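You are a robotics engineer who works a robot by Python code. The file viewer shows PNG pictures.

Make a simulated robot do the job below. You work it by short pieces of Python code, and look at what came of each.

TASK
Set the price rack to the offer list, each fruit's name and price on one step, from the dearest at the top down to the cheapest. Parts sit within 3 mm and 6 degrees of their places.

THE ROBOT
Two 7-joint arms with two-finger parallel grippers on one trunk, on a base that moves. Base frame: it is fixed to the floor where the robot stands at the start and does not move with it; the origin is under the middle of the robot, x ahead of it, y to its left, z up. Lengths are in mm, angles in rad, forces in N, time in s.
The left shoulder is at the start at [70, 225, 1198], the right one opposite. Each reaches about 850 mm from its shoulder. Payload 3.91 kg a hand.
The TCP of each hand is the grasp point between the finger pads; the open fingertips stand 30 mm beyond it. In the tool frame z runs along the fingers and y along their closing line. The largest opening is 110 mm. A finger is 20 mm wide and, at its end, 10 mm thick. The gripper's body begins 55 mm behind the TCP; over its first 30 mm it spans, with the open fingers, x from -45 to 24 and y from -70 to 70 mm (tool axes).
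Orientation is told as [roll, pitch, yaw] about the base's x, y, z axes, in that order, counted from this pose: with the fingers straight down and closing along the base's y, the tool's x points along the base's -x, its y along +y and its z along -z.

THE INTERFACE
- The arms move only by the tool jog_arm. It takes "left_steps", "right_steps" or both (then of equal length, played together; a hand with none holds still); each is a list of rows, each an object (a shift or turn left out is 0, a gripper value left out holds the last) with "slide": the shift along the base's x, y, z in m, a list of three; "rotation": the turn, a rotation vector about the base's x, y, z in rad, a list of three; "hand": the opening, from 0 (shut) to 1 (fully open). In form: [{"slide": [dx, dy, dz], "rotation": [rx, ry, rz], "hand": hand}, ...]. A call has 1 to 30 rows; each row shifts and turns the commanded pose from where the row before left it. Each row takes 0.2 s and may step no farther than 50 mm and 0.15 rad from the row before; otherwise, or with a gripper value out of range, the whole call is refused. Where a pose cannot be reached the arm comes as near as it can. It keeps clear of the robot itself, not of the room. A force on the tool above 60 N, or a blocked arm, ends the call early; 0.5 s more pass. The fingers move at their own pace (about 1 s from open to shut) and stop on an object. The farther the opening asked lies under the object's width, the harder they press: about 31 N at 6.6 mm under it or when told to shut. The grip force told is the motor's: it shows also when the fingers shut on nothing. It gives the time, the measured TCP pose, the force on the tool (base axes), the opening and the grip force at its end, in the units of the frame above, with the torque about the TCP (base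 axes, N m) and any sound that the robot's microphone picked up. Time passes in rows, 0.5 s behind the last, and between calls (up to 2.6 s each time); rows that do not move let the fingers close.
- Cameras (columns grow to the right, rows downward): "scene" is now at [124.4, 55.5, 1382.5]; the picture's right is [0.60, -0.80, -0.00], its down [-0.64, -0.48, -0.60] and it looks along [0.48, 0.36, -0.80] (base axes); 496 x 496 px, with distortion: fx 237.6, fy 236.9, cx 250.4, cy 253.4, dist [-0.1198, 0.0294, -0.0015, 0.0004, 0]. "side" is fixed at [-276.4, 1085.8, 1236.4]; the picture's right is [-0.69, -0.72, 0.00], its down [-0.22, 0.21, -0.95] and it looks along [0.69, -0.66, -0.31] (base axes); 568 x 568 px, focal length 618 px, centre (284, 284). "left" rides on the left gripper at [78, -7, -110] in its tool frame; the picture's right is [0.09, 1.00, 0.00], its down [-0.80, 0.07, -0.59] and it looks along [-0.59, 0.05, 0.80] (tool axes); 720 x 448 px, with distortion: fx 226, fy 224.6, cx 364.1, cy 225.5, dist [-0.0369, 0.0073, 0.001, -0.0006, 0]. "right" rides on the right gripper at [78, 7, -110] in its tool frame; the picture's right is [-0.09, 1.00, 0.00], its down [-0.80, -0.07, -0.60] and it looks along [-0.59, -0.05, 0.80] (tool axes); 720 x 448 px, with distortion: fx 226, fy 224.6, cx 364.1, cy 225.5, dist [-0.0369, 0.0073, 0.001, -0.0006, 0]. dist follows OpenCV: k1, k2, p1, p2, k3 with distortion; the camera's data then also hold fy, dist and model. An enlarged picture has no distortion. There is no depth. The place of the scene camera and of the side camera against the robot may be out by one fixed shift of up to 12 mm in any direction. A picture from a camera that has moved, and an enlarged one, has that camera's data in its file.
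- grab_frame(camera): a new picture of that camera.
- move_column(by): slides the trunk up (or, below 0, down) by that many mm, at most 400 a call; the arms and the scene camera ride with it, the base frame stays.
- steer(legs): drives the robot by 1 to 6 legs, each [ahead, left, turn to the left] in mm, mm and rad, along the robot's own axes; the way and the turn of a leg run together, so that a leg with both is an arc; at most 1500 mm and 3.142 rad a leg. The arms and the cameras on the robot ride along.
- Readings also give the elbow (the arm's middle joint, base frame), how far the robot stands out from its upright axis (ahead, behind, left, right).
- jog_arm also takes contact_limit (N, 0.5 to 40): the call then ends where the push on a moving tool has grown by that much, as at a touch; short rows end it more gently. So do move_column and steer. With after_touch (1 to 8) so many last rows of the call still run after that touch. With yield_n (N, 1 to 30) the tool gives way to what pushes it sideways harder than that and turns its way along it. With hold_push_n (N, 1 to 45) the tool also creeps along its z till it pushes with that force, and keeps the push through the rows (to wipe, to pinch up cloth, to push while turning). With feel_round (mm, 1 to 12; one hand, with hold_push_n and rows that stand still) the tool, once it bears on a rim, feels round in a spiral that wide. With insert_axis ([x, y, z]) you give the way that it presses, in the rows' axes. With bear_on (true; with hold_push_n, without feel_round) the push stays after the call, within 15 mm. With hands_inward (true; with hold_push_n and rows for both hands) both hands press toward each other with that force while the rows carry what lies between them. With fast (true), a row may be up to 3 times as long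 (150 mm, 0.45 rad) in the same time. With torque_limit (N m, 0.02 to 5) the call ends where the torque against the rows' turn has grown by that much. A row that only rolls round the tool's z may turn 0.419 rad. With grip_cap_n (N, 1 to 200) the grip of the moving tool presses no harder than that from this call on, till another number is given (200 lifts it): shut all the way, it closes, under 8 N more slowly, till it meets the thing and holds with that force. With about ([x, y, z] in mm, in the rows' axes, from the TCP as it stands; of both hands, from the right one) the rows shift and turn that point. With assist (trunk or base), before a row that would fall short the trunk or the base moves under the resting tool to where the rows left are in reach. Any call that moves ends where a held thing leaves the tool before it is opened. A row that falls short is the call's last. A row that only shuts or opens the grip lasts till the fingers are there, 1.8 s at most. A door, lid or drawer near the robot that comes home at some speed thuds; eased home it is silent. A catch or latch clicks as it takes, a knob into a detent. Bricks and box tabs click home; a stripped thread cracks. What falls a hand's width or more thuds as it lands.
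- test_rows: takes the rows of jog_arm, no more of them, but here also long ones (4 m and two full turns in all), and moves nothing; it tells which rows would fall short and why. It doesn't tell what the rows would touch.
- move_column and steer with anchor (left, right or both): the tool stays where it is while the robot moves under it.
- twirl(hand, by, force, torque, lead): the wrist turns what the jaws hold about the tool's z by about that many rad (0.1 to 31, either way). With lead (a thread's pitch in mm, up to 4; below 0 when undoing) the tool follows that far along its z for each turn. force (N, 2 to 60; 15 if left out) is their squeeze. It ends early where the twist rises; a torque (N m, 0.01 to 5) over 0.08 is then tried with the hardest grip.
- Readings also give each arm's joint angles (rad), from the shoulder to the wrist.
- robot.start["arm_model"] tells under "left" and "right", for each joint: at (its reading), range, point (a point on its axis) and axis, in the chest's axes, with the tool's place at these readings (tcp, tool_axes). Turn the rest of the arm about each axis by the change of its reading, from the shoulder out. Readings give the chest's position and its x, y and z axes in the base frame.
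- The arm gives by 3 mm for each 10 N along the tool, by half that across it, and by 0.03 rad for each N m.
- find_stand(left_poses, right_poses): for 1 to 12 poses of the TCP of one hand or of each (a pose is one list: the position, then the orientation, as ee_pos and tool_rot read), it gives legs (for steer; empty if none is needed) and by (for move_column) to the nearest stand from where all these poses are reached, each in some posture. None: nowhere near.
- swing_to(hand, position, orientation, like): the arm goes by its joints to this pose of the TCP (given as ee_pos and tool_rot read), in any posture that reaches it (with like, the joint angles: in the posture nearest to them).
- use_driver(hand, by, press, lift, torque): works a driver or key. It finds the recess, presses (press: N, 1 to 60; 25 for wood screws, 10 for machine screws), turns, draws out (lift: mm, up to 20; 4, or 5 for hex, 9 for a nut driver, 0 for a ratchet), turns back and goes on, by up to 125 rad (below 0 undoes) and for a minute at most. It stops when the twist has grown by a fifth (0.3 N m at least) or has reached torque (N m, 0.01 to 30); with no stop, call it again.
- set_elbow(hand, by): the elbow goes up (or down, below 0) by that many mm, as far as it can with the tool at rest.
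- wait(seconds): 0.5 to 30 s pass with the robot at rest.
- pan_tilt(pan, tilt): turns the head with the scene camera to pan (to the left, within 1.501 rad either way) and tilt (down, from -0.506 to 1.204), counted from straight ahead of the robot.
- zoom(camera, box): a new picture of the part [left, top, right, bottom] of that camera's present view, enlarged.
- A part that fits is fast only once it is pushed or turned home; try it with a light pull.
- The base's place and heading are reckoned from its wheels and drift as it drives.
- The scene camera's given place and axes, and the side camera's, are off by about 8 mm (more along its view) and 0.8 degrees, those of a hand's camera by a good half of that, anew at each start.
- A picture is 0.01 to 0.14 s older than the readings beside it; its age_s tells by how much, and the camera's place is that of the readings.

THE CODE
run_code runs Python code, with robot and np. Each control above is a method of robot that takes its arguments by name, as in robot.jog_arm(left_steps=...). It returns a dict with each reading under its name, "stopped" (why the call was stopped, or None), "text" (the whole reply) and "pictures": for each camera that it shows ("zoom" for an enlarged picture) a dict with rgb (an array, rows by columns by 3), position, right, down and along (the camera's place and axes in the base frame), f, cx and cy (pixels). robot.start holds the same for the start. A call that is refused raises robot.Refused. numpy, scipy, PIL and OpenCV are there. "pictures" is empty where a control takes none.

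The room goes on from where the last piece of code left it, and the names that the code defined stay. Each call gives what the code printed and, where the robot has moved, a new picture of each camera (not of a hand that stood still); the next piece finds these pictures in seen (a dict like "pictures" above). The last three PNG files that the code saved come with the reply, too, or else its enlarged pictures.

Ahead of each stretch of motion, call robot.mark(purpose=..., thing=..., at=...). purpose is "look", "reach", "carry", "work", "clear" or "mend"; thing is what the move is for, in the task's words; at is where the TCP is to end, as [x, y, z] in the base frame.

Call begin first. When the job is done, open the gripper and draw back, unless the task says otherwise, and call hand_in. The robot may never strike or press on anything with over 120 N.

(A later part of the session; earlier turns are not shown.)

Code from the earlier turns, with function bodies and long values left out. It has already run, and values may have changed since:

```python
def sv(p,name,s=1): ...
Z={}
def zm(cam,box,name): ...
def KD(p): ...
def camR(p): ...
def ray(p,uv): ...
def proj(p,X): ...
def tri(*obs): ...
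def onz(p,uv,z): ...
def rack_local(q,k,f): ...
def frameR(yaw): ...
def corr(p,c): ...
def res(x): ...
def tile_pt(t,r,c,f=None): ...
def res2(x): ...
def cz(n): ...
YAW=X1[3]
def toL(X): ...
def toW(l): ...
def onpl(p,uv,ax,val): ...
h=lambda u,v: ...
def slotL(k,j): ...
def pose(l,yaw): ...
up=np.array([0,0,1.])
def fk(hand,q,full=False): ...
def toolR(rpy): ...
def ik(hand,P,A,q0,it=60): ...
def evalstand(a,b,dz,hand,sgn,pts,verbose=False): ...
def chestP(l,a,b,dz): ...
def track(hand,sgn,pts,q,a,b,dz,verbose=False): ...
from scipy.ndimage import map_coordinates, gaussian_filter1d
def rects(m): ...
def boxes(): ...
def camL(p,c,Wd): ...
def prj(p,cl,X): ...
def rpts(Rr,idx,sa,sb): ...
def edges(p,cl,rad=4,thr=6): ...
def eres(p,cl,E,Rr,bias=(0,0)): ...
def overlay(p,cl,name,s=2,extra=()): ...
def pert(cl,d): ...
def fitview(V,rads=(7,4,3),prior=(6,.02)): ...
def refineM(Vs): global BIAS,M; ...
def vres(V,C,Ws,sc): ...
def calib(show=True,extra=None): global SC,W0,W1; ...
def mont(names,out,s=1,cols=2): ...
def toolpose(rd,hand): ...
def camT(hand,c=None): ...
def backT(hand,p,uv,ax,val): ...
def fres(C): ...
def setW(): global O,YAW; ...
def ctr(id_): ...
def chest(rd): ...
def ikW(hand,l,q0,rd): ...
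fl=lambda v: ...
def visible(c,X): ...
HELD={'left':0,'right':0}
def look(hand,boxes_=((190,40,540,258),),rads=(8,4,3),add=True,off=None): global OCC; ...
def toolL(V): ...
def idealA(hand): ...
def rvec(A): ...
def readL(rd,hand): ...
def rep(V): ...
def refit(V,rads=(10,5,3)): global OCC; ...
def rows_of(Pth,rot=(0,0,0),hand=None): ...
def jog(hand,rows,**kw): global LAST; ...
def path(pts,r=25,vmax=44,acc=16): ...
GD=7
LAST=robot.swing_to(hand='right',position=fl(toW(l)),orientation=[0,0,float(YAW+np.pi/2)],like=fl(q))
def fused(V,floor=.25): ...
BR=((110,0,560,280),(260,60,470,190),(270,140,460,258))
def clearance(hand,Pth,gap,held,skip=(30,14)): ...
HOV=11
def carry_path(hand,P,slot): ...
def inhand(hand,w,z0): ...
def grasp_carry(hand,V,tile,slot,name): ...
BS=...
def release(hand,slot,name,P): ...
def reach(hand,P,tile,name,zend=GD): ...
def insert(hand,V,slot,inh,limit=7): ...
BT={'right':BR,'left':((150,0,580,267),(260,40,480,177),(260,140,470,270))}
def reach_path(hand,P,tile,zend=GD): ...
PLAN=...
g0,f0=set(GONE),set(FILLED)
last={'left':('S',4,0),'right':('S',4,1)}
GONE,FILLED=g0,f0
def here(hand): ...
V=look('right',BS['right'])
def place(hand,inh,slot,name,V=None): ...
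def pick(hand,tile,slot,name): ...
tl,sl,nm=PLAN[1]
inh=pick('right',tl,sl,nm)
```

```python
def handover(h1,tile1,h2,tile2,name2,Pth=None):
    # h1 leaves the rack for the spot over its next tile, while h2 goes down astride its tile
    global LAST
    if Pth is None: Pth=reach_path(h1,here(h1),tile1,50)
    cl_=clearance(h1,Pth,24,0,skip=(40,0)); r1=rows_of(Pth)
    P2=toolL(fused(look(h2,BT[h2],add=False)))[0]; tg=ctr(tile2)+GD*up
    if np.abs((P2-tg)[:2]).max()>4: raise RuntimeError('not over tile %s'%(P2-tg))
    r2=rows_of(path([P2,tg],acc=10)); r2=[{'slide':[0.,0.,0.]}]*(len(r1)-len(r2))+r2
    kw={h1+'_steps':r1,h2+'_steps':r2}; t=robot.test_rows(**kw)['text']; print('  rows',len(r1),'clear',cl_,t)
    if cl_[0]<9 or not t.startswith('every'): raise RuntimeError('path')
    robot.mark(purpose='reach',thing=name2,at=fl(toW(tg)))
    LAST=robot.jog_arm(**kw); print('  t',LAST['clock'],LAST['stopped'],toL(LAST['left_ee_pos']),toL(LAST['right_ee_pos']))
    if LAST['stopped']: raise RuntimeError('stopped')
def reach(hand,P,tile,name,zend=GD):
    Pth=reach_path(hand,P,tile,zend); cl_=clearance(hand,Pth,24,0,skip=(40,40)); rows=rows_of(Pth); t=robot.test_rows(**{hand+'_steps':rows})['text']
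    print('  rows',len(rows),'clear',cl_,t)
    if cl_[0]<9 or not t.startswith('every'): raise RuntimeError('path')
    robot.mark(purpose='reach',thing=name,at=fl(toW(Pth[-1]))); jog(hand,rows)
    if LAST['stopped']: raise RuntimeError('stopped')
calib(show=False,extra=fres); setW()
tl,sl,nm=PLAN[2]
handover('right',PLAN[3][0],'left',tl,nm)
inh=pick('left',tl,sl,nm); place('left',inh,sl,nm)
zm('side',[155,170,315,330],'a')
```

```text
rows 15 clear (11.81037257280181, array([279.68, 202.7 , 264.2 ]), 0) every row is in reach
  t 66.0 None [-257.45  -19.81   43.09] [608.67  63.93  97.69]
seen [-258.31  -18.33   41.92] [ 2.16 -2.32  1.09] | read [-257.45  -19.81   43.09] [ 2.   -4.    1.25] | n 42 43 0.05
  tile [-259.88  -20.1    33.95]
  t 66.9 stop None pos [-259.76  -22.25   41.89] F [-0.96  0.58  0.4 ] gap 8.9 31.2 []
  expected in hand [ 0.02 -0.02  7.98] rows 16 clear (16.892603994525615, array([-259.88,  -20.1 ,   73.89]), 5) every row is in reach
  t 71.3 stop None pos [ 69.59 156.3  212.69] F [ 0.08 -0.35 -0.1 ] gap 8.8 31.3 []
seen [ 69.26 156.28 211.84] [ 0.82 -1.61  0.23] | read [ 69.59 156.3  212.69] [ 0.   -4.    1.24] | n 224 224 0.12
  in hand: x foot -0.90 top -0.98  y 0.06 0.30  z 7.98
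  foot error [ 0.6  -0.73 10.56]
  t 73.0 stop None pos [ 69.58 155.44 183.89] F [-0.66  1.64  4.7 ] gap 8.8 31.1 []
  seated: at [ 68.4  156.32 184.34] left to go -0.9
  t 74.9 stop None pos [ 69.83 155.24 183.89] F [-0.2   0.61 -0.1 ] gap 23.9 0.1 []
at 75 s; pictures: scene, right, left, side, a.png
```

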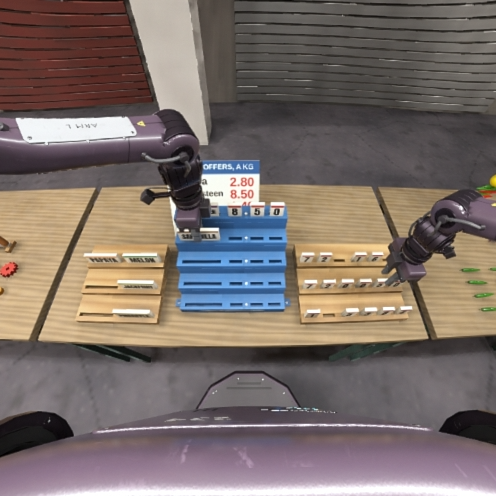

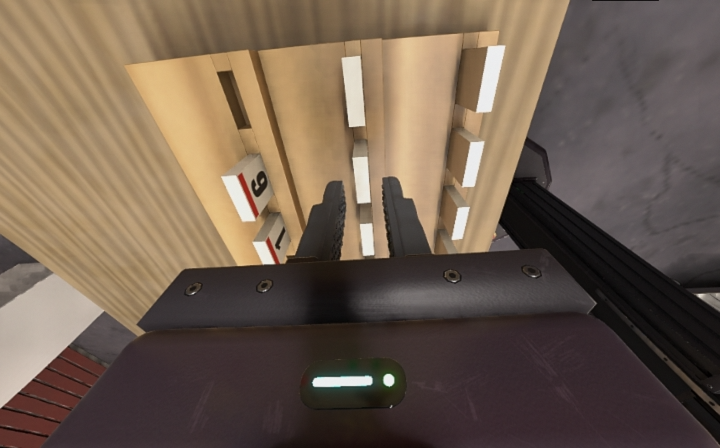

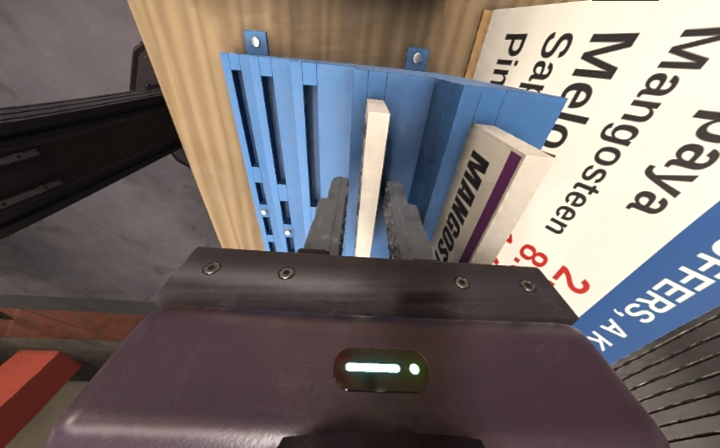

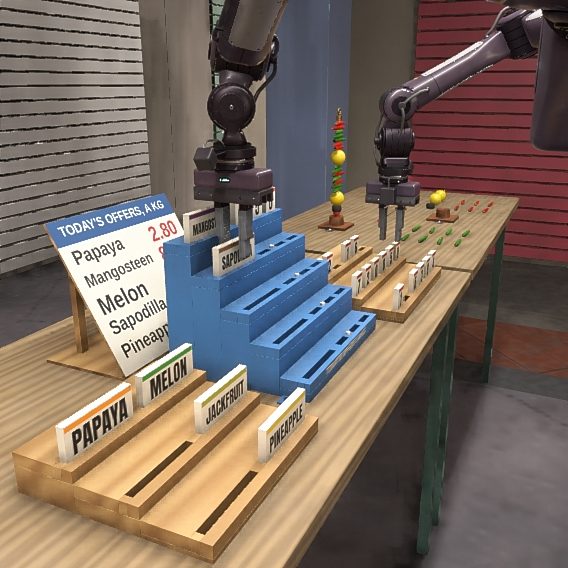

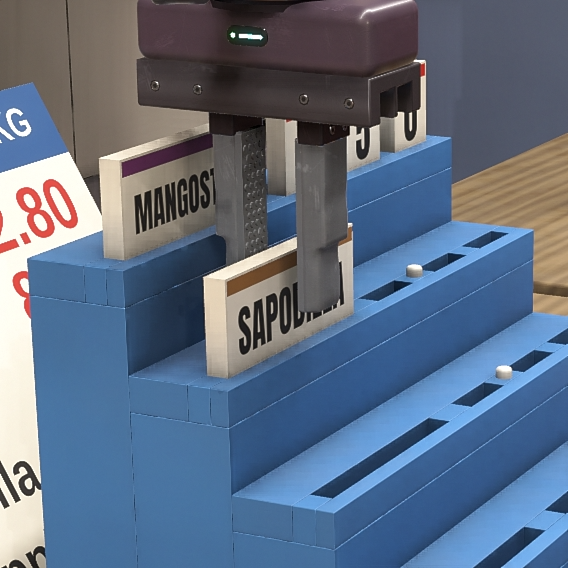

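```python
def digits(i0):
    for i in range(i0,i0+3):
        tl,sl,nm=PLAN[i]; print(nm,tl,sl)
        if i>i0: reach('right',here('right'),tl,nm)
        globals()['inh']=pick('right',tl,sl,nm); place('right',inh,sl,nm)
handover('left',PLAN[6][0],'right',PLAN[3][0],PLAN[3][2])
digits(3)
zm('scene',[170,190,295,300],'a')
```

```text
rows 13 clear (11.616471481204258, array([ 66.08, 154.95, 218.91]), 0) every row is in reach
  t 78.5 None [-131.31  -19.29   82.39] [608.98  65.31  58.19]
digit tile 5 ('D', 1, 4) ('S', 3, 1)
seen [607.5   65.19  58.01] [-0.55 -1.74  0.7 ] | read [608.98  65.31  58.19] [-1.   -1.    2.65] | n 90 96 0.21
  tile [607.99  64.59  49.24]
  t 79.3 stop None pos [609.23  65.43  58.39] F [-0.56  0.21  0.1 ] gap 8.8 30.8 []
  expected in hand [0.47 0.59 8.78] rows 17 clear (13.667898777986704, array([169.32, 157.13, 221.13]), 5) every row is in reach
  t 83.8 stop None pos [169.09 156.51 211.19] F [ 0.35  0.08 -0.3 ] gap 8.8 30.9 []
seen [167.87 157.02 210.77] [-1.39 -3.69  1.01] | read [169.09 156.51 211.19] [-3.   -2.    0.65] | n 279 279 0.12
  in hand: x foot -0.22 top 0.26  y -0.18 -0.02  z 8.78
  foot error [ 1.37 -0.22  8.69]
  t 85.6 stop None pos [168.08 158.07 187.09] F [-3.09 -1.4   0.7 ] gap 8.8 30.9 []
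  seated: at [166.82 157.72 186.2 ] left to go 0.1
  t 86.7 stop None pos [168.69 157.41 186.19] F [0.04 0.09 0.  ] gap 23.9 0.0 []
digit tile 2 ('D', 2, 1) ('S', 3, 2)
  rows 13 clear (13.677390692822371, array([171.46, 157.78, 221.98]), 1) every row is in reach
  t 89.7 stop None pos [440.2  149.67  73.19] F [-0.36  0.46  0.1 ] gap 23.9 0.0 []
seen [438.94 149.79  72.93] [-4.19 -1.77  1.8 ] | read [440.2  149.67  73.19] [-4.   -0.01  4.65] | n 66 66 0.2
  tile [440.2  149.34  64.49]
  t 90.5 stop None pos [440.4  149.06  72.79] F [ 0.32 -0.01 -0.1 ] gap 9.0 31.5 []
  expected in hand [-0.02  0.41  8.45] rows 11 clear (15.615400190890448, array([440.2 , 149.79, 103.22]), 5) every row is in reach
  t 93.2 stop None pos [227.44 157.86 211.19] F [0.64 0.29 0.  ] gap 9.0 31.0 []
seen [227.01 157.17 211.25] [-3.05 -3.05  1.3 ] | read [227.44 157.86 211.19] [-3.   -1.    2.65] | n 283 284 0.1
  in hand: x foot -0.30 top 0.02  y -0.22 -0.02  z 8.45
  foot error [ 0.46 -0.16  9.46]
  t 94.9 stop None pos [226.47 156.41 185.79] F [-0.45  2.2   1.5 ] gap 9.0 31.0 []
  seated: at [225.67 156.76 185.42] left to go -0.3
  t 95.6 stop None pos [226.09 154.84 184.69] F [-0.32  0.01  0.7 ] gap 23.8 0.0 []
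digit tile 0 ('D', 1, 5) ('S', 3, 3)
  rows 17 clear (13.350409236398889, array([228.56, 155.02, 220.64]), 0) every row is in reach
  t 100.0 stop None pos [664.46  64.75  57.89] F [-0.24 -0.34  0.7 ] gap 23.8 0.2 []
seen [663.6   65.11  57.42] [-2.03 -4.79  1.63] | read [664.46  64.75  57.89] [-1.   -1.    2.65] | n 51 51 0.17
  tile [663.92  64.59  49.24]
  t 101.0 stop None pos [664.81  64.83  57.99] F [-0.82 -0.76 -0.1 ] gap 8.8 30.4 []
  expected in hand [0.28 0.5  8.19] rows 15 clear (15.746582788596026, array([663.6 ,  65.11,  88.05]), 5) every row is in reach
  t 105.1 stop None pos [279.08 157.57 209.79] F [-0.47 -0.68 -1.  ] gap 8.8 30.4 []
seen [277.74 158.17 209.4 ] [-2.03 -3.75  1.03] | read [279.08 157.57 209.79] [-3.   -3.    2.64] | n 214 215 0.09
  in hand: x foot -0.42 top 0.02  y -0.14 0.02  z 8.19
  foot error [-0.81  0.87  7.88]
  t 106.6 stop None pos [279.76 157.96 186.39] F [-2.48 -1.2   3.1 ] gap 8.8 31.4 []
  seated: at [278.89 157.1  185.66] left to go 0.2
  t 108.2 stop None pos [280.5  158.21 185.09] F [0.22 0.02 0.2 ] gap 23.9 0.1 []
at 108 s; pictures: scene, right, left, side, a.png
```

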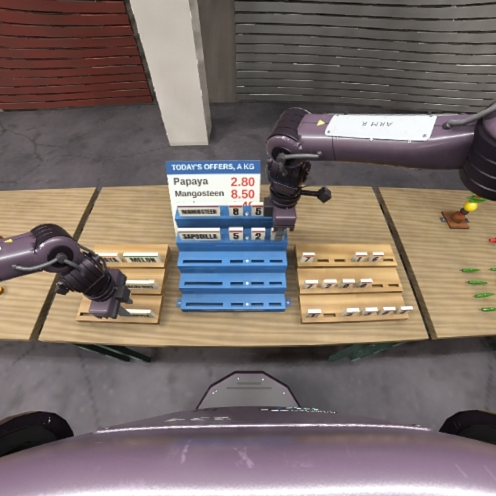

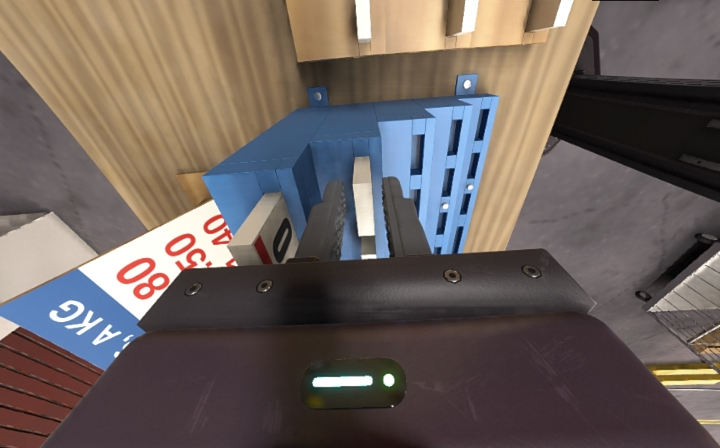

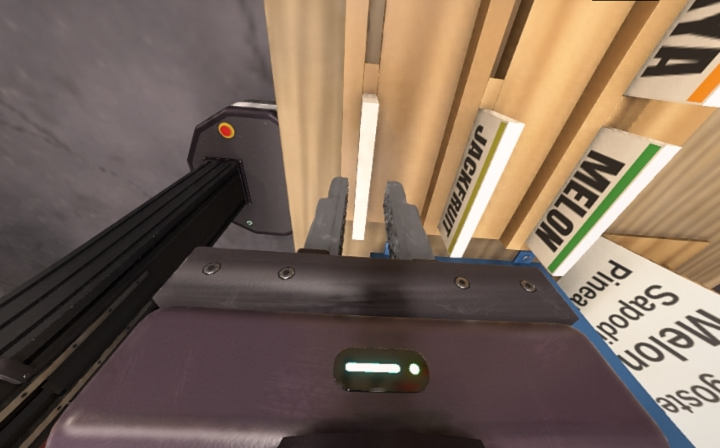

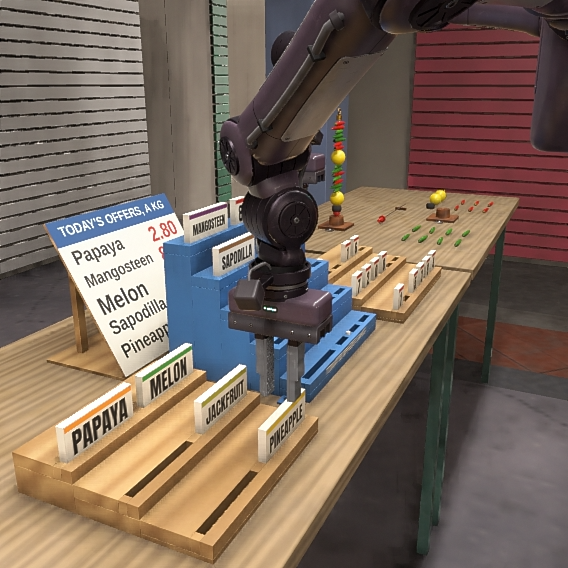

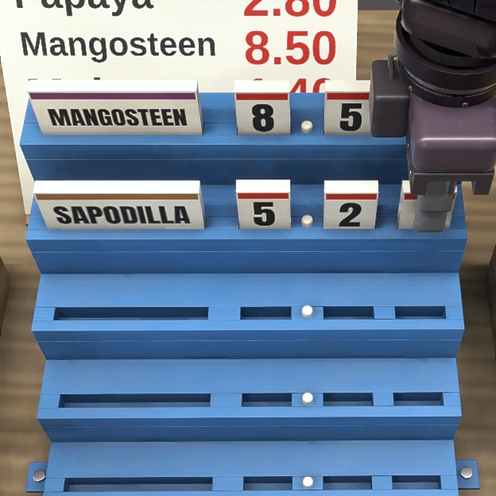

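```python
tl,sl,nm=PLAN[6]
handover('right',PLAN[7][0],'left',tl,nm)
inh=pick('left',tl,sl,nm); place('left',inh,sl,nm); print(LAST['left_joint angles'],LAST['right_joint angles'])
zm('side',[145,150,355,360],'a')
```

```text
rows 14 clear (12.246413271673589, array([281.26, 155.54, 219.54]), 0) every row is in reach
  t 111.8 None [-128.98  -22.74   42.39] [554.04 -20.29  85.29]
seen [-129.29  -21.06   41.48] [-3.1  -1.25  0.02] | read [-128.98  -22.74   42.39] [-2.   -4.    0.24] | n 55 56 0.06
  tile [-130.04  -20.1    33.95]
  t 112.6 stop None pos [-129.24  -22.     42.29] F [-0.62  0.34  0.3 ] gap 9.3 30.2 []
  expected in hand [0.01 0.02 7.54] rows 12 clear (14.884648802565167, array([-130.04,  -20.1 ,   71.88]), 5) every row is in reach
  t 115.2 stop None pos [ 72.41 107.22 166.09] F [-0.35 -0.08 -1.2 ] gap 8.9 31.5 []
seen [ 71.16 108.47 163.73] [-6.88 -8.21  3.18] | read [ 72.41 107.22 166.09] [-2.99 -3.01  4.24] | n 139 142 0.12
  in hand: x foot 0.74 top 0.70  y 0.10 0.22  z 7.54
  foot error [ 1.53 -1.23  9.62]
  t 117.0 stop None pos [ 71.43 108.88 141.49] F [-0.33 -0.3   1.7 ] gap 8.9 30.8 []
  seated: at [ 70.53 109.89 139.97] left to go 0.2
  t 118.0 stop None pos [ 71.83 110.22 138.49] F [ 0.51 -0.62  0.2 ] gap 23.9 0.1 []
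[1.653, 0.518, -2.028, 1.625, -1.148, 0.051, 1.112] [1.58, 1.276, -2.149, 1.946, -1.031, -0.197, 0.6]
at 118 s; pictures: scene, right, left, side, a.png
```

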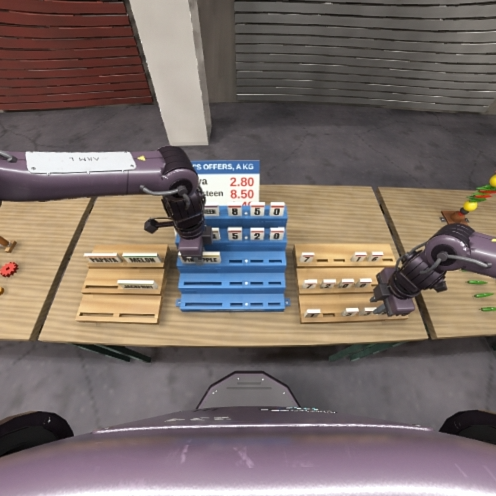

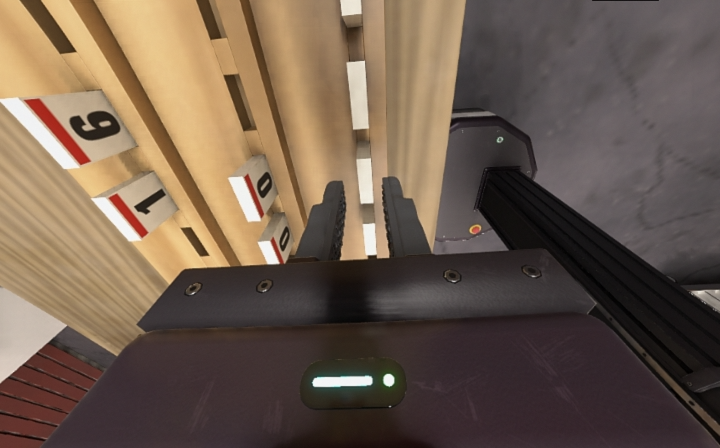

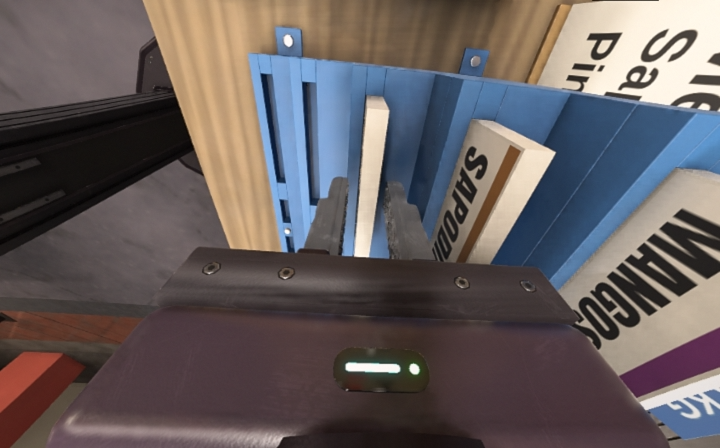

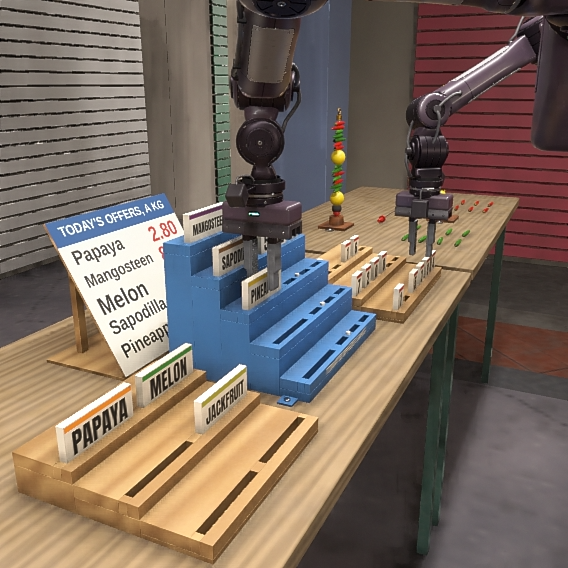

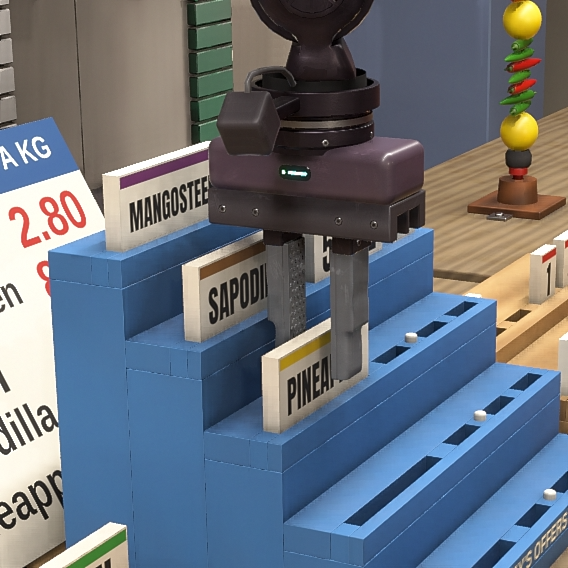

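```python
handover('left',PLAN[10][0],'right',PLAN[7][0],PLAN[7][2])
digits(7)
zm('scene',[170,190,295,300],'a')
```

```text
rows 13 clear (12.440999968329038, array([ 67.14, 109.51, 174.63]), 0) every row is in reach
  t 121.0 None [-261.08  148.99  115.99] [551.87 -23.21  40.59]
digit tile 3 ('D', 0, 3) ('S', 2, 1)
seen [550.12 -21.04  39.67] [-2.58 -1.23  2.2 ] | read [551.87 -23.21  40.59] [-1.    1.    2.65] | n 67 74 0.21
  tile [552.06 -20.15  33.99]
  t 121.9 stop None pos [552.94 -21.8   39.19] F [0.38 0.71 0.5 ] gap 9.1 30.6 []
  expected in hand [-0.01 -0.01  5.68] rows 16 clear (13.648333416862878, array([169.3 , 109.36, 176.01]), 5) every row is in reach
  t 126.1 stop None pos [166.85 108.18 167.79] F [ 0.14 -0.48 -0.6 ] gap 9.0 31.3 []
seen [165.71 108.21 166.4 ] [-1.67 -3.28  1.61] | read [166.85 108.18 167.79] [-3.   -1.    2.65] | n 197 198 0.13
  in hand: x foot -0.34 top 0.02  y -0.46 -0.34  z 5.68
  foot error [-0.95 -0.96 12.55]
  t 127.7 stop stopped in row 6 (right hand): the force on the tool changed by as much as was asked; the commanded pose now lies on the row's line, as far along as the tool got pos [168.81 110.54 153.09] F [-0.16 -0.15  0.5 ] gap 9.0 30.7 []
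  seated: at [168.85 110.84 153.39] left to go 15.5
Traceback (most recent call last):
  File "code41", line 3, in <module>
    digits(7)
    ~~~~~~^^^
  File "code39", line 6, in digits
    globals()['inh']=pick('right',tl,sl,nm); place('right',inh,sl,nm)
                                             ~~~~~^^^^^^^^^^^^^^^^^^^
  File "code37", line 7, in place
    P=insert(hand,V,slot,[xb,y,inh[2]]); release(hand,slot,name,P)
  File "code34", line 27, in insert
    if left_>2: raise RuntimeError('not seated')
                ^^^^^^^^^^^^^^^^^^^^^^^^^^^^^^^^
RuntimeError: not seated
at 128 s; pictures: scene, right, left, side, 304_zoom.png, 305_zoom.png, 306_zoom.png
```

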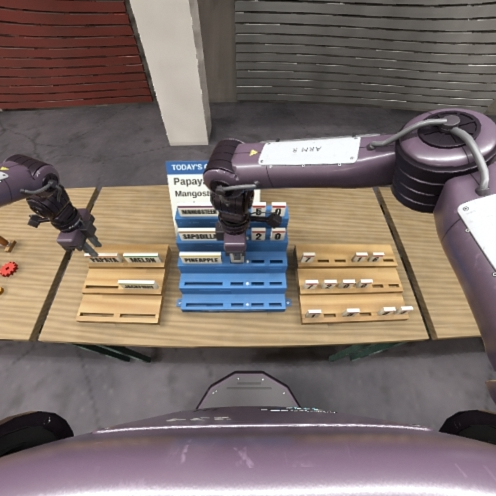

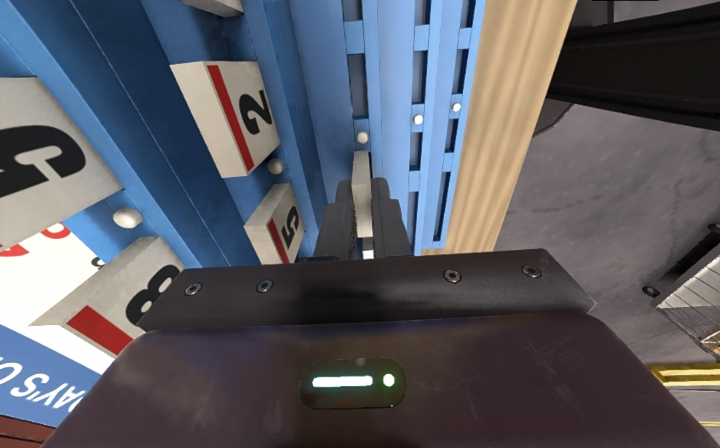

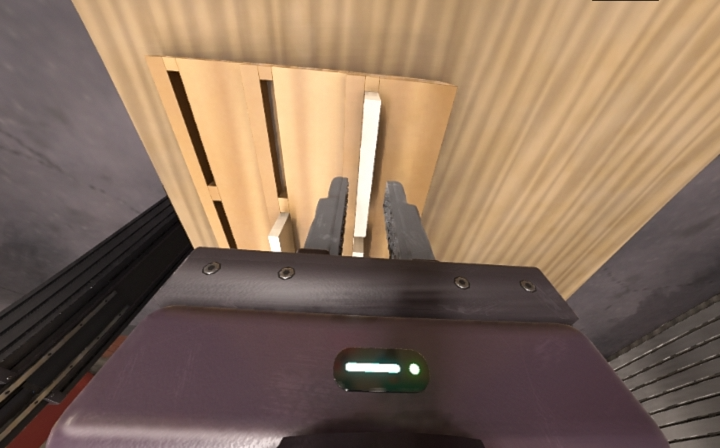

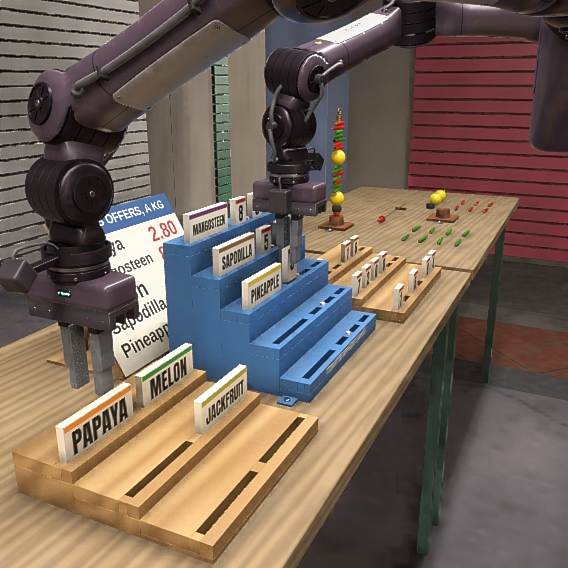

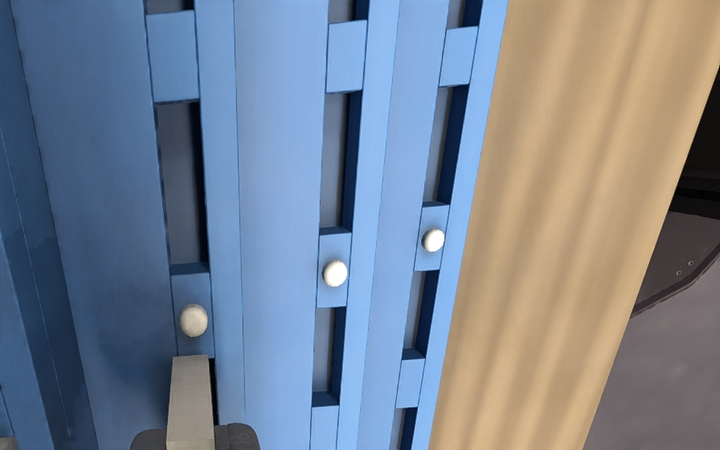

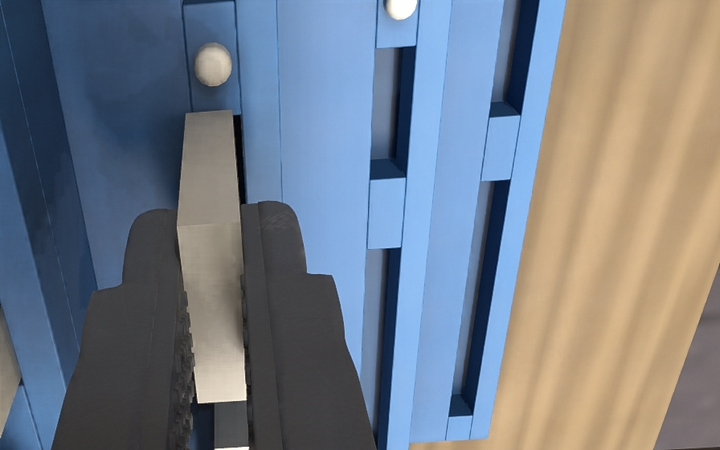

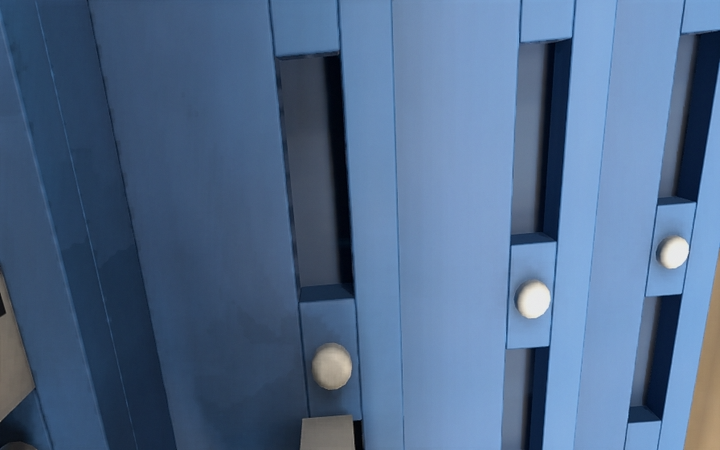

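```python
V=look('right',BS['right'],add=False); rep(V); rep(fused(V,1)); ih=inhand('right',36,inh[2]); print(ctr(('S',2,1)))
r=robot.grab_frame(camera='right'); print(r['text']); print(LAST['text'])
sv(Z['ih'],'a.png'); zm('scene',[205,230,275,280],'b')
```

```text
seen [168.83 110.82 153.44] [-3.4  -4.18  1.31] | read [168.81 110.54 153.09] [-3.   -1.    2.65] | n 196 198 0.12
seen [168.85 110.84 153.39] [-3.64 -3.98  1.27] | read [168.81 110.54 153.09] [-3.   -1.    2.65] | n 196 198 0.12
  in hand: x foot -0.34 top 0.06  y -0.46 -0.30  z 5.68
[166.53 109.47  90.19]
taken
clock: 127.7
left_ee_pos: [317.2, 817.6, 944.5]
left_tool_rot: [-0.003, -0.004, -1.208]
left_ft_force: [0.4, -0.2, -0.4]
left_torque: [0.01, 0.0, 0.01]
left_finger_gap: 23.9
left_gripper_force: 0.0
left_joint angles: [1.637, 0.949, -2.176, 1.143, -1.072, 0.257, 0.258]
left_elbow: [73.2, 717.5, 1337.9]
right_ee_pos: [432.9, 401.8, 981.5]
right_tool_rot: [0.003, 0.001, 1.935]
right_ft_force: [-0.2, 0.1, 0.5]
right_torque: [-0.02, -0.01, -0.01]
right_finger_gap: 9.0
right_gripper_force: 30.7
right_joint angles: [1.637, 0.003, -1.97, 1.304, -1.199, 0.166, 1.306]
right_elbow: [406.2, 130.3, 1348.6]
right joints allow a turn about the tool's z of: [1.745, -4.712]
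trunk travel left (down, up): [-831.0, 109.0]
robot x, y, heading: [-13.6, 198.4, 0.35]
stands out: [581.0, 265.0, 574.0, 285.0]
chest position: [-7.8, 201.3, 1335.9]
chest axes: [[0.939, 0.3439, -0.005], [-0.3439, 0.939, -0.0022], [0.004, 0.0038, 1.0]]
head pan, tilt: [0.002, 1.0]
stopped in row 6 (right hand): the force on the tool changed by as much as was asked; the commanded pose now lies on the row's line, as far along as the tool got
at 128 s; pictures: a.png, b.png
```

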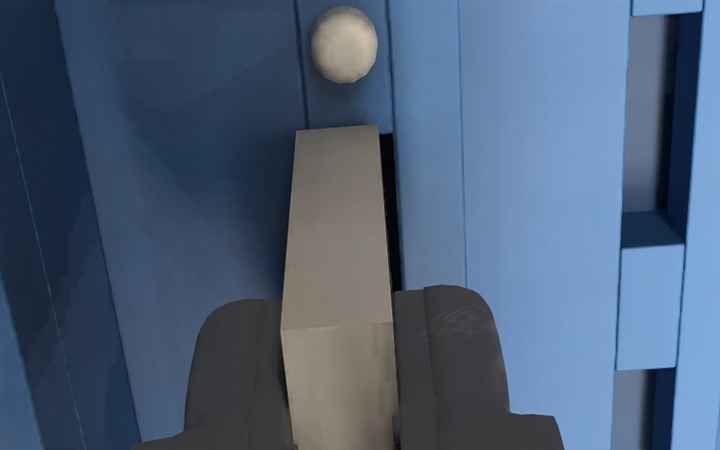

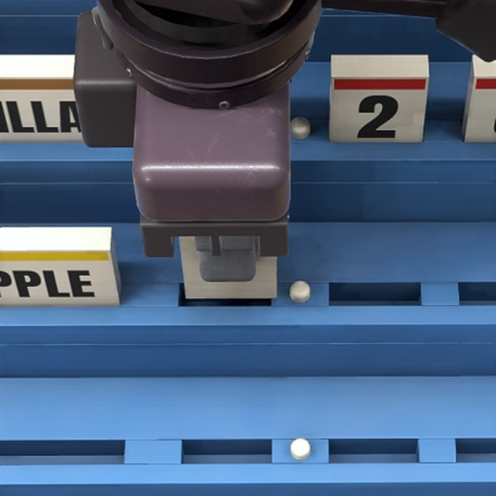

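```python
def footerr(hand,slot,inh3):
    U=look(hand,BS[hand],add=False); P,A=toolL(fused(U,1)); return P+A@(np.array(inh3)+[0,0,58])-ctr(slot),P
i3=[ih[0],np.mean(ih[2]),inh[2]]; sl=('S',2,1)
e,P=footerr('right',sl,i3); print(e)
robot.mark(purpose='mend',thing='digit tile 3',at=fl(toW(ctr(sl)+(42+inh[2])*up)))
jog('right',rows_of(np.array([[0,0,0],[-.4*e[0],-.4*e[1],1.0],[-.9*e[0],-.9*e[1],1.2]])))
e,P=footerr('right',sl,i3); print(e)
if np.abs(e[:2]).max()<1.0:
    robot.mark(purpose='carry',thing='digit tile 3',at=fl(toW(ctr(sl)+(42+inh[2])*up)))
    jog('right',rows_of(np.outer(np.linspace(0,-e[2]-17,5),up)),contact_limit=7)
    e,P=footerr('right',sl,i3); print(e)
zm('scene',[205,230,275,280],'b')
```

```text
[ 2.24  1.52 -0.49]
  t 128.5 stop None pos [166.27 110.32 155.09] F [0.34 0.62 0.6 ] gap 9.0 31.0 []
[-0.51  0.64  0.63]
  t 129.7 stop None pos [166.7  107.49 139.19] F [1.12 1.82 0.6 ] gap 9.0 31.0 []
[ -0.84  -0.3  -16.19]
at 130 s; pictures: scene, right, side, b.png
```

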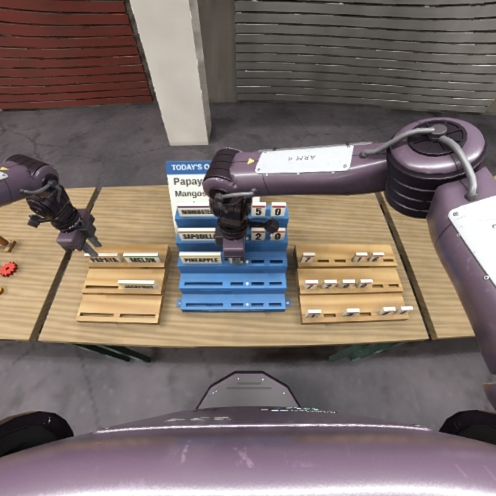

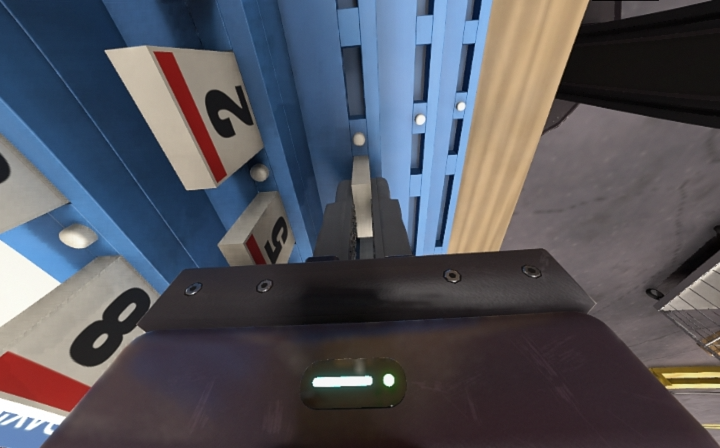

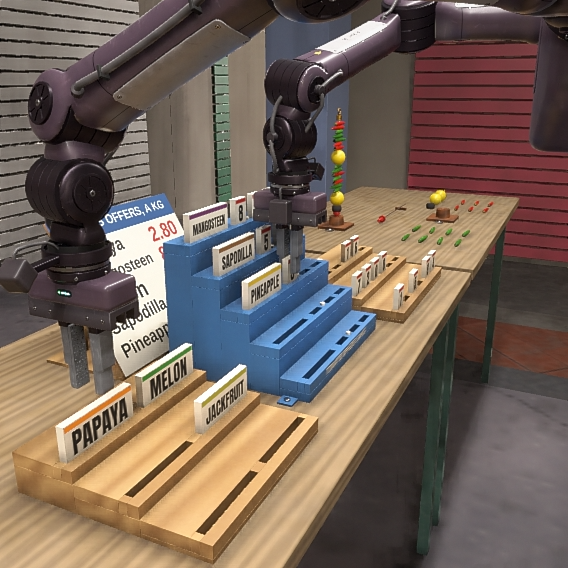

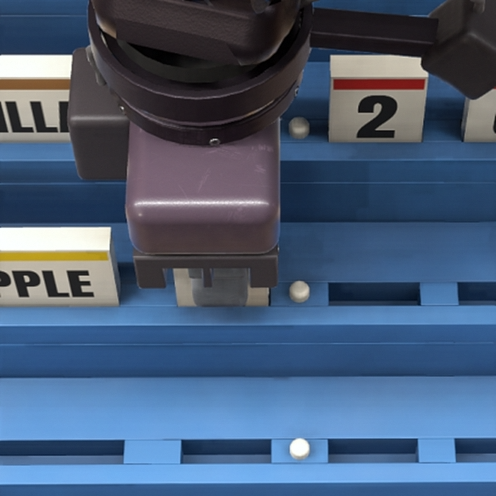

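```python
CMD={'left':np.zeros(3),'right':np.zeros(3)}; LOG={'left':[],'right':[]}; NMOVE={'left':0,'right':0}
def acc(hand,rows):
    d=sum(np.array(r.get('slide',[0,0,0]),float) for r in rows)@frameR(YAW)*1000
    CMD[hand]=CMD[hand]+d; NMOVE[hand]+=int(np.linalg.norm(d)>0)
_jog0=jog
def jog(hand,rows,**kw):
    r=_jog0(hand,rows,**kw); acc(hand,rows); return r
def note(hand,P,w):
    LOG[hand]=[x for x in LOG[hand] if x[0]!=NMOVE[hand]]+[(NMOVE[hand],P-CMD[hand],w)]
    L_=LOG[hand][-9:]; W_=np.array([x[2] for x in L_])*.88**np.arange(len(L_))[::-1]; off=W_@np.array([x[1] for x in L_])/W_.sum()
    est=CMD[hand]+off; est=est+.15*(P-est); print('  seen-est',P-est)
    if np.abs(P-est).max()>3.5: LOG[hand]=LOG[hand][-1:]; return P
    return est
LOG['right']=[(-2,np.array([168.85-.9*2.24,110.84-.9*1.52,153.39+1.2-17.63]),.7),(-1,np.array([168.85-2.75,110.84-.88,153.39+1.12-17.63]),1.)]
def here(hand): return note(hand,toolL(fused(look(hand,BS[hand],add=False),1))[0],1.)
def insert(hand,V,slot,inh,limit=9):
    P,A=toolL(fused(V,1)); P=note(hand,P,1.); foot=P+A@(np.array(inh)+[0,0,58]); s_=ctr(slot); e=s_-foot
    print('  foot error',-e)
    if np.abs(e[:2]).max()>4: raise RuntimeError('far off')
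    yawe=rvec(A@idealA(hand).T)[2]; drop=-e[2]+16+.8
    rows=rows_of(np.array([[0,0,0],[e[0]*.7,e[1]*.7,-2.5],[e[0],e[1],-6]]),rot=[0,0,-yawe*.5 if abs(yawe)>.004 else 0])
    n=int(np.ceil((drop-6)/4.8)); rows+=rows_of(np.outer(np.linspace(0,6-drop,n+1),up))
    jog(hand,rows,contact_limit=limit)
    U=look(hand,BS[hand],add=False); P=toolL(fused(U,1))[0]; left_=P[2]-(s_[2]+42+inh[2]); print('  seated: at',P,'left to go %.1f'%left_)
    if left_>2.3: raise RuntimeError('not seated')
    return P
def grasp_carry(hand,V,tile,slot,name):
    P,A=toolL(fused(V)); Pe=note(hand,P,.5); c=ctr(tile); e=c+GD*up-P
    if np.abs(e).max()>3.5: raise RuntimeError('not over tile %s'%e)
    mv=abs(e[1])>1.1 or abs(e[0])>2.2; e=(c-Pe)*[1,1,0]*mv
    jog(hand,(rows_of(np.array([P,P+e]),hand=0) if mv else [])+[{'hand':0.}])
    if mv: P=Pe=Pe+e
    if not(np.linalg.norm(LAST[hand+'_ft_force'])<10 and 7<LAST[hand+'_finger_gap']<12): raise RuntimeError('grip')
    if mv: P,A=toolL(fused(look(hand,BT[hand],add=False)))
    GONE.add(tile); HELD[hand]=110 if hand=='left' else 36; inh=A.T@(c-P); globals()['inh']=inh
    Pth,hov=carry_path(hand,Pe,slot); cl_=clearance(hand,Pth,10,HELD[hand]); rows=rows_of(Pth); t=robot.test_rows(**{hand+'_steps':rows})['text']
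    print('  expected in hand',inh,'rows',len(rows),'clear',round(cl_[0],1),t)
    if cl_[0]<11 or not t.startswith('every'): raise RuntimeError('path')
    robot.mark(purpose='carry',thing=name,at=fl(toW(ctr(slot)+(42+GD)*up)))
    jog(hand,rows)
    if LAST['stopped']: raise RuntimeError('stopped')
    return inh
def handover(h1,tile1,h2,tile2,name2,Pth=None):
    global LAST
    if Pth is None: Pth=reach_path(h1,here(h1),tile1,50)
    cl_=clearance(h1,Pth,24,0,skip=(40,0)); r1=rows_of(Pth)
    P2=note(h2,toolL(fused(look(h2,BT[h2],add=False)))[0],.5); tg=ctr(tile2)+GD*up
    if np.abs((P2-tg)[:2]).max()>4: raise RuntimeError('not over tile %s'%(P2-tg))
    r2=rows_of(path([P2,tg],acc=10)); r2=[{'slide':[0.,0.,0.]}]*(len(r1)-len(r2))+r2
    kw={h1+'_steps':r1,h2+'_steps':r2}; t=robot.test_rows(**kw)['text']; print('  rows',len(r1),'clear',cl_,t)
    if cl_[0]<9 or not t.startswith('every'): raise RuntimeError('path')
    robot.mark(purpose='reach',thing=name2,at=fl(toW(tg)))
    LAST=robot.jog_arm(**kw); acc(h1,r1); acc(h2,r2); print('  t',LAST['clock'],LAST['stopped'],toL(LAST['left_ee_pos']),toL(LAST['right_ee_pos']))
    if LAST['stopped']: raise RuntimeError('stopped')
release('right',('S',2,1),'digit tile 3',P)
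for i in (8,9):
    tl,sl,nm=PLAN[i]; print(nm,tl,sl)
    reach('right',here('right'),tl,nm); inh=pick('right',tl,sl,nm); place('right',inh,sl,nm)
print([x[1] for x in LOG['right']])
zm('scene',[170,190,295,300],'a')
```

```text
t 130.7 stop None pos [166.15 108.02 138.19] F [0.35 0.08 0.6 ] gap 24.1 0.2 []
digit tile 1 ('D', 2, 3) ('S', 2, 2)
  seen-est [-0.52 -0.94 -0.08]
  rows 16 clear (9.436664302530971, array([168.66, 108.68, 171.63]), 0) every row is in reach
  t 134.6 stop None pos [553.29 149.03  71.49] F [-0.38  0.68  0.3 ] gap 24.1 0.1 []
seen [552.44 148.86  71.03] [-2.92 -3.38  2.05] | read [553.29 149.03  71.49] [-0.99 -4.    4.65] | n 69 73 0.2
  tile [552.06 149.34  64.49]
  seen-est [ 0.2  -0.44 -0.32]
  t 135.4 stop None pos [553.84 149.35  71.89] F [ 0.06  0.73 -0.9 ] gap 9.3 30.9 []
  expected in hand [-0.4  -0.5   6.54] rows 13 clear 16.6 every row is in reach
  t 138.4 stop None pos [228.16 109.15 166.79] F [-0.27 -0.43  0.2 ] gap 9.3 31.4 []
seen [226.79 109.29 166.63] [-2.6  -0.87  0.5 ] | read [228.16 109.15 166.79] [-3.    1.    2.65] | n 199 199 0.12
  in hand: x foot -1.58 top -0.86  y -0.18 -0.06  z 6.54
  seen-est [ 0.23 -0.15  0.19]
  foot error [-1.42 -0.08 11.64]
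  t 140.2 stop None pos [229.42 110.5  139.59] F [ 0.84 -0.32  6.  ] gap 9.3 30.7 []
  seated: at [227.9  109.12 139.34] left to go 0.6
  t 141.6 stop None pos [228.28 109.75 139.39] F [ 0.4  -0.36 -0.1 ] gap 23.9 0.0 []
digit tile 5 ('D', 0, 2) ('S', 2, 3)
  seen-est [-0.16  0.3   0.31]
  rows 14 clear (10.515087976151847, array([230.42, 108.73, 172.71]), 0) every row is in reach
  t 144.9 stop None pos [498.67 -19.98  41.39] F [-1.07 -0.56  0.4 ] gap 23.9 0.1 []
seen [497.12 -19.22  40.89] [-2.72 -2.96  1.18] | read [498.67 -19.98  41.39] [-4.    2.    1.65] | n 53 53 0.33
  tile [496.13 -20.15  33.99]
  seen-est [ 0.71  0.73 -0.03]
  t 146.3 stop None pos [498.73 -20.11  41.09] F [ 0.98 -0.8  -0.6 ] gap 9.0 31.4 []
  expected in hand [-1.01  0.91  6.9 ] rows 12 clear 17.4 every row is in reach
  t 149.8 stop None pos [279.82 110.04 166.09] F [-0.3  -1.06 -1.2 ] gap 9.0 30.8 []
seen [278.14 109.39 165.88] [-2.5  -3.65  0.93] | read [279.82 110.04 166.09] [-2.   -1.    1.65] | n 141 141 0.1
  in hand: x foot -2.30 top -1.94  y -0.22 -0.02  z 6.90
  seen-est [-0.05  0.05 -0.24]
  foot error [-2.24 -0.16 10.97]
  t 151.5 stop None pos [281.01 109.8  139.49] F [-1.67  0.95  3.7 ] gap 9.0 31.3 []
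  seated: at [280.58 109.9  138.72] left to go -0.4
  t 152.7 stop None pos [281.   110.34 139.89] F [-0.85  0.   -0.1 ] gap 24.0 0.0 []
[array([166.83, 109.47, 136.96]), array([166.1 , 109.96, 136.88]), array([165.34, 107.9 , 136.75]), array([166.24, 108.36, 136.38]), array([166.39, 108.63, 137.07]), array([165.86, 109.28, 137.34]), array([167.02, 109.91, 136.93]), array([166.1 , 109.12, 136.6 ])]
at 153 s; pictures: scene, right, side, a.png
```

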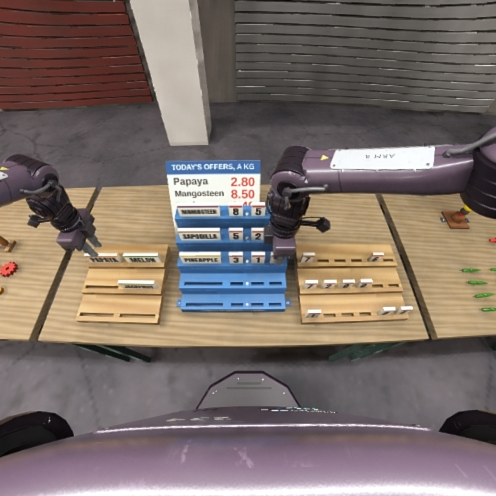

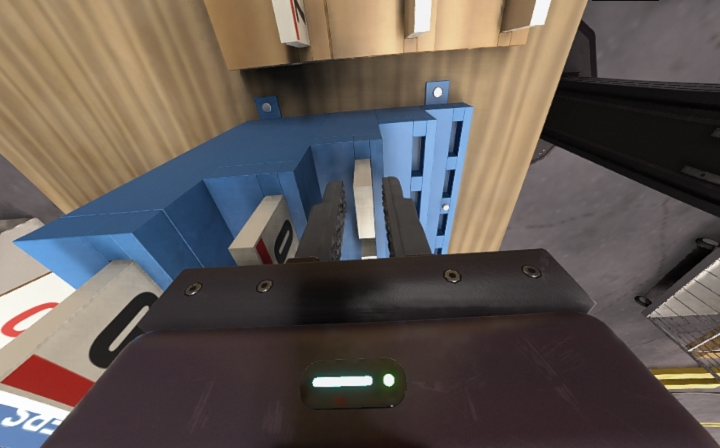

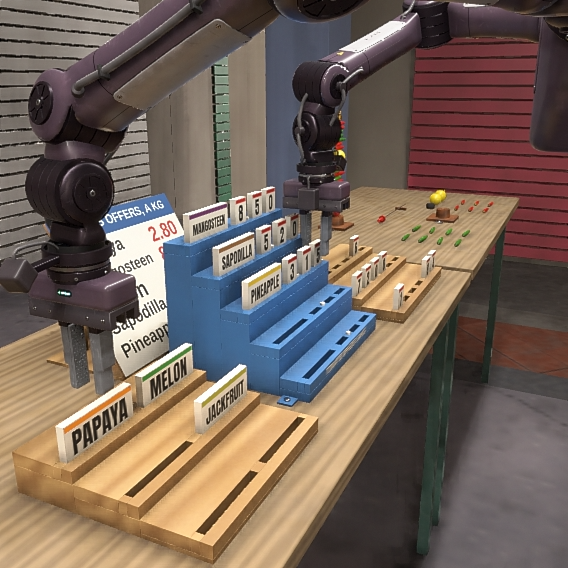

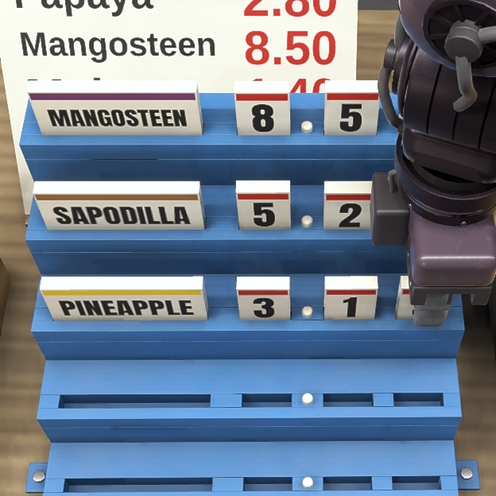

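```python
def inhand(hand,w,z0,x0=0):
    box=[315,70,435,145] if hand=='left' else [305,130,425,205]
    p=robot.zoom(camera=hand,box=box)['pictures']['zoom']; ct=camT(hand); im=p['rgb'].astype(float); Z['ih']=p
    def scan(Xf,ss):
        pr=0
        for w_ in np.linspace(-1,1,7):
            u=prj(p,ct,np.array([Xf(s,w_) for s in ss])); pr=pr+np.array([map_coordinates(im[:,:,c],[u[:,1],u[:,0]],order=1,mode='nearest') for c in range(3)])/7
        g=np.linalg.norm(gaussian_filter1d(pr,2,axis=1,order=1),axis=0); return float(ss[g.argmax()])
    ss=np.arange(-2.1,2.1,.04)+x0
    xb=scan(lambda s,v:[w/2+s,3*v,z0+56],ss); xt=scan(lambda s,v:[w/2+s,3*v,z0],ss)
    ys=[scan(lambda s,v:[w/2+xb,sg*5+s,z0+50+3*v],np.arange(-1.3,1.3,.04)) for sg in (-1,1)]
    print('  in hand: x foot %.2f top %.2f  y %.2f %.2f  z %.2f'%(xb,xt,*ys,z0)); return xb,xt,ys
def place(hand,inh,slot,name,V=None):
    if V is None: V=look(hand,BS[hand],add=False); rep(V)
    x0=inh[0]-(.9 if hand=='right' else 0); xb,xt,ys=inhand(hand,HELD[hand],inh[2],x0)
    if abs(xb-x0)>1.8 or abs(xb-xt)>1.5: raise RuntimeError('tile moved in hand?')
    y=np.mean(ys) if abs(ys[0]-ys[1])<.5 else 0
    P=insert(hand,V,slot,[xb,y,inh[2]]); release(hand,slot,name,P)
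def reach_path(hand,P,tile,zend=GD):
    c=ctr(tile); tg=c+zend*up; ea=345 if hand=='right' else -60
    zc=max(P[2]+62,c[2]+72,125 if tg[1]>100 or P[1]>100 else 112 if tg[1]>30 else 0); z2=max(c[2]+80,min(zc,c[2]+125)) if zc>c[2]+80 else zc
    pts=[P,np.r_[P[:2],zc]]
    if abs(tg[0]-ea)>45: pts.append([ea,P[1]-(10 if tg[1]>P[1]-20 else .35*(P[1]-tg[1])),zc])
    pts+=[np.r_[tg[:2],z2],tg]
    return path(pts,r=[(zc-P[2]-36,45)]+[60]*(len(pts)-4)+[(55,z2-max(tg[2],c[2]+42))],acc=14)
tl,sl,nm=PLAN[10]
handover('right',PLAN[11][0],'left',tl,nm)
inh=pick('left',tl,sl,nm)
V=look('left',BS['left'],add=False); rep(V); rep(fused(V,1)); overlay(V['pics'][0],V['cl'],'o.png',1)
if V['n']>50 and V['med']<.25: place('left',inh,sl,nm,V)
zm('side',[145,170,365,390],'a')
```

```text
seen-est [0.11 0.58 0.5 ]
  seen-est [0. 0. 0.]
  rows 10 clear (14.636655704853581, array([284.27, 108.87, 176.83]), 0) every row is in reach
  t 155.7 None [-258.21  148.65   71.39] [439.65  64.24 100.39]
seen [-258.41  149.08   71.19] [-3.92 -5.61 -0.65] | read [-258.21  148.65   71.39] [-3.   -4.    1.24] | n 43 43 0.07
  tile [-259.88  149.44   64.48]
  seen-est [ 0.59 -0.14 -0.12]
  t 157.0 stop None pos [-258.55  148.89   71.19] F [-0.44  1.66 -0.1 ] gap 9.0 30.6 []
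  expected in hand [1.51 0.38 6.7 ] rows 13 clear 15.3 every row is in reach
  t 160.7 stop None pos [ 70.21  62.4  116.69] F [ 0.14 -0.48  0.2 ] gap 9.0 30.9 []
seen [ 72.15  62.36 114.23] [-3.29 13.76 -3.22] | read [ 70.21  62.4  116.69] [-4.   -5.    0.23] | n 52 52 0.09
seen [ 69.9   62.97 116.19] [-5.2  -3.64  0.68] | read [ 70.21  62.4  116.69] [-4.   -5.    0.23] | n 52 52 0.09
  in hand: x foot 0.69 top 3.33  y -0.10 0.06  z 6.70
Traceback (most recent call last):
  File "code45", line 31, in <module>
    if V['n']>50 and V['med']<.25: place('left',inh,sl,nm,V)
                                   ~~~~~^^^^^^^^^^^^^^^^^^^^
  File "code45", line 17, in place
    if abs(xb-x0)>1.8 or abs(xb-xt)>1.5: raise RuntimeError('tile moved in hand?')
                                         ^^^^^^^^^^^^^^^^^^^^^^^^^^^^^^^^^^^^^^^^^
RuntimeError: tile moved in hand?
at 161 s; pictures: scene, right, left, side, o.png
```

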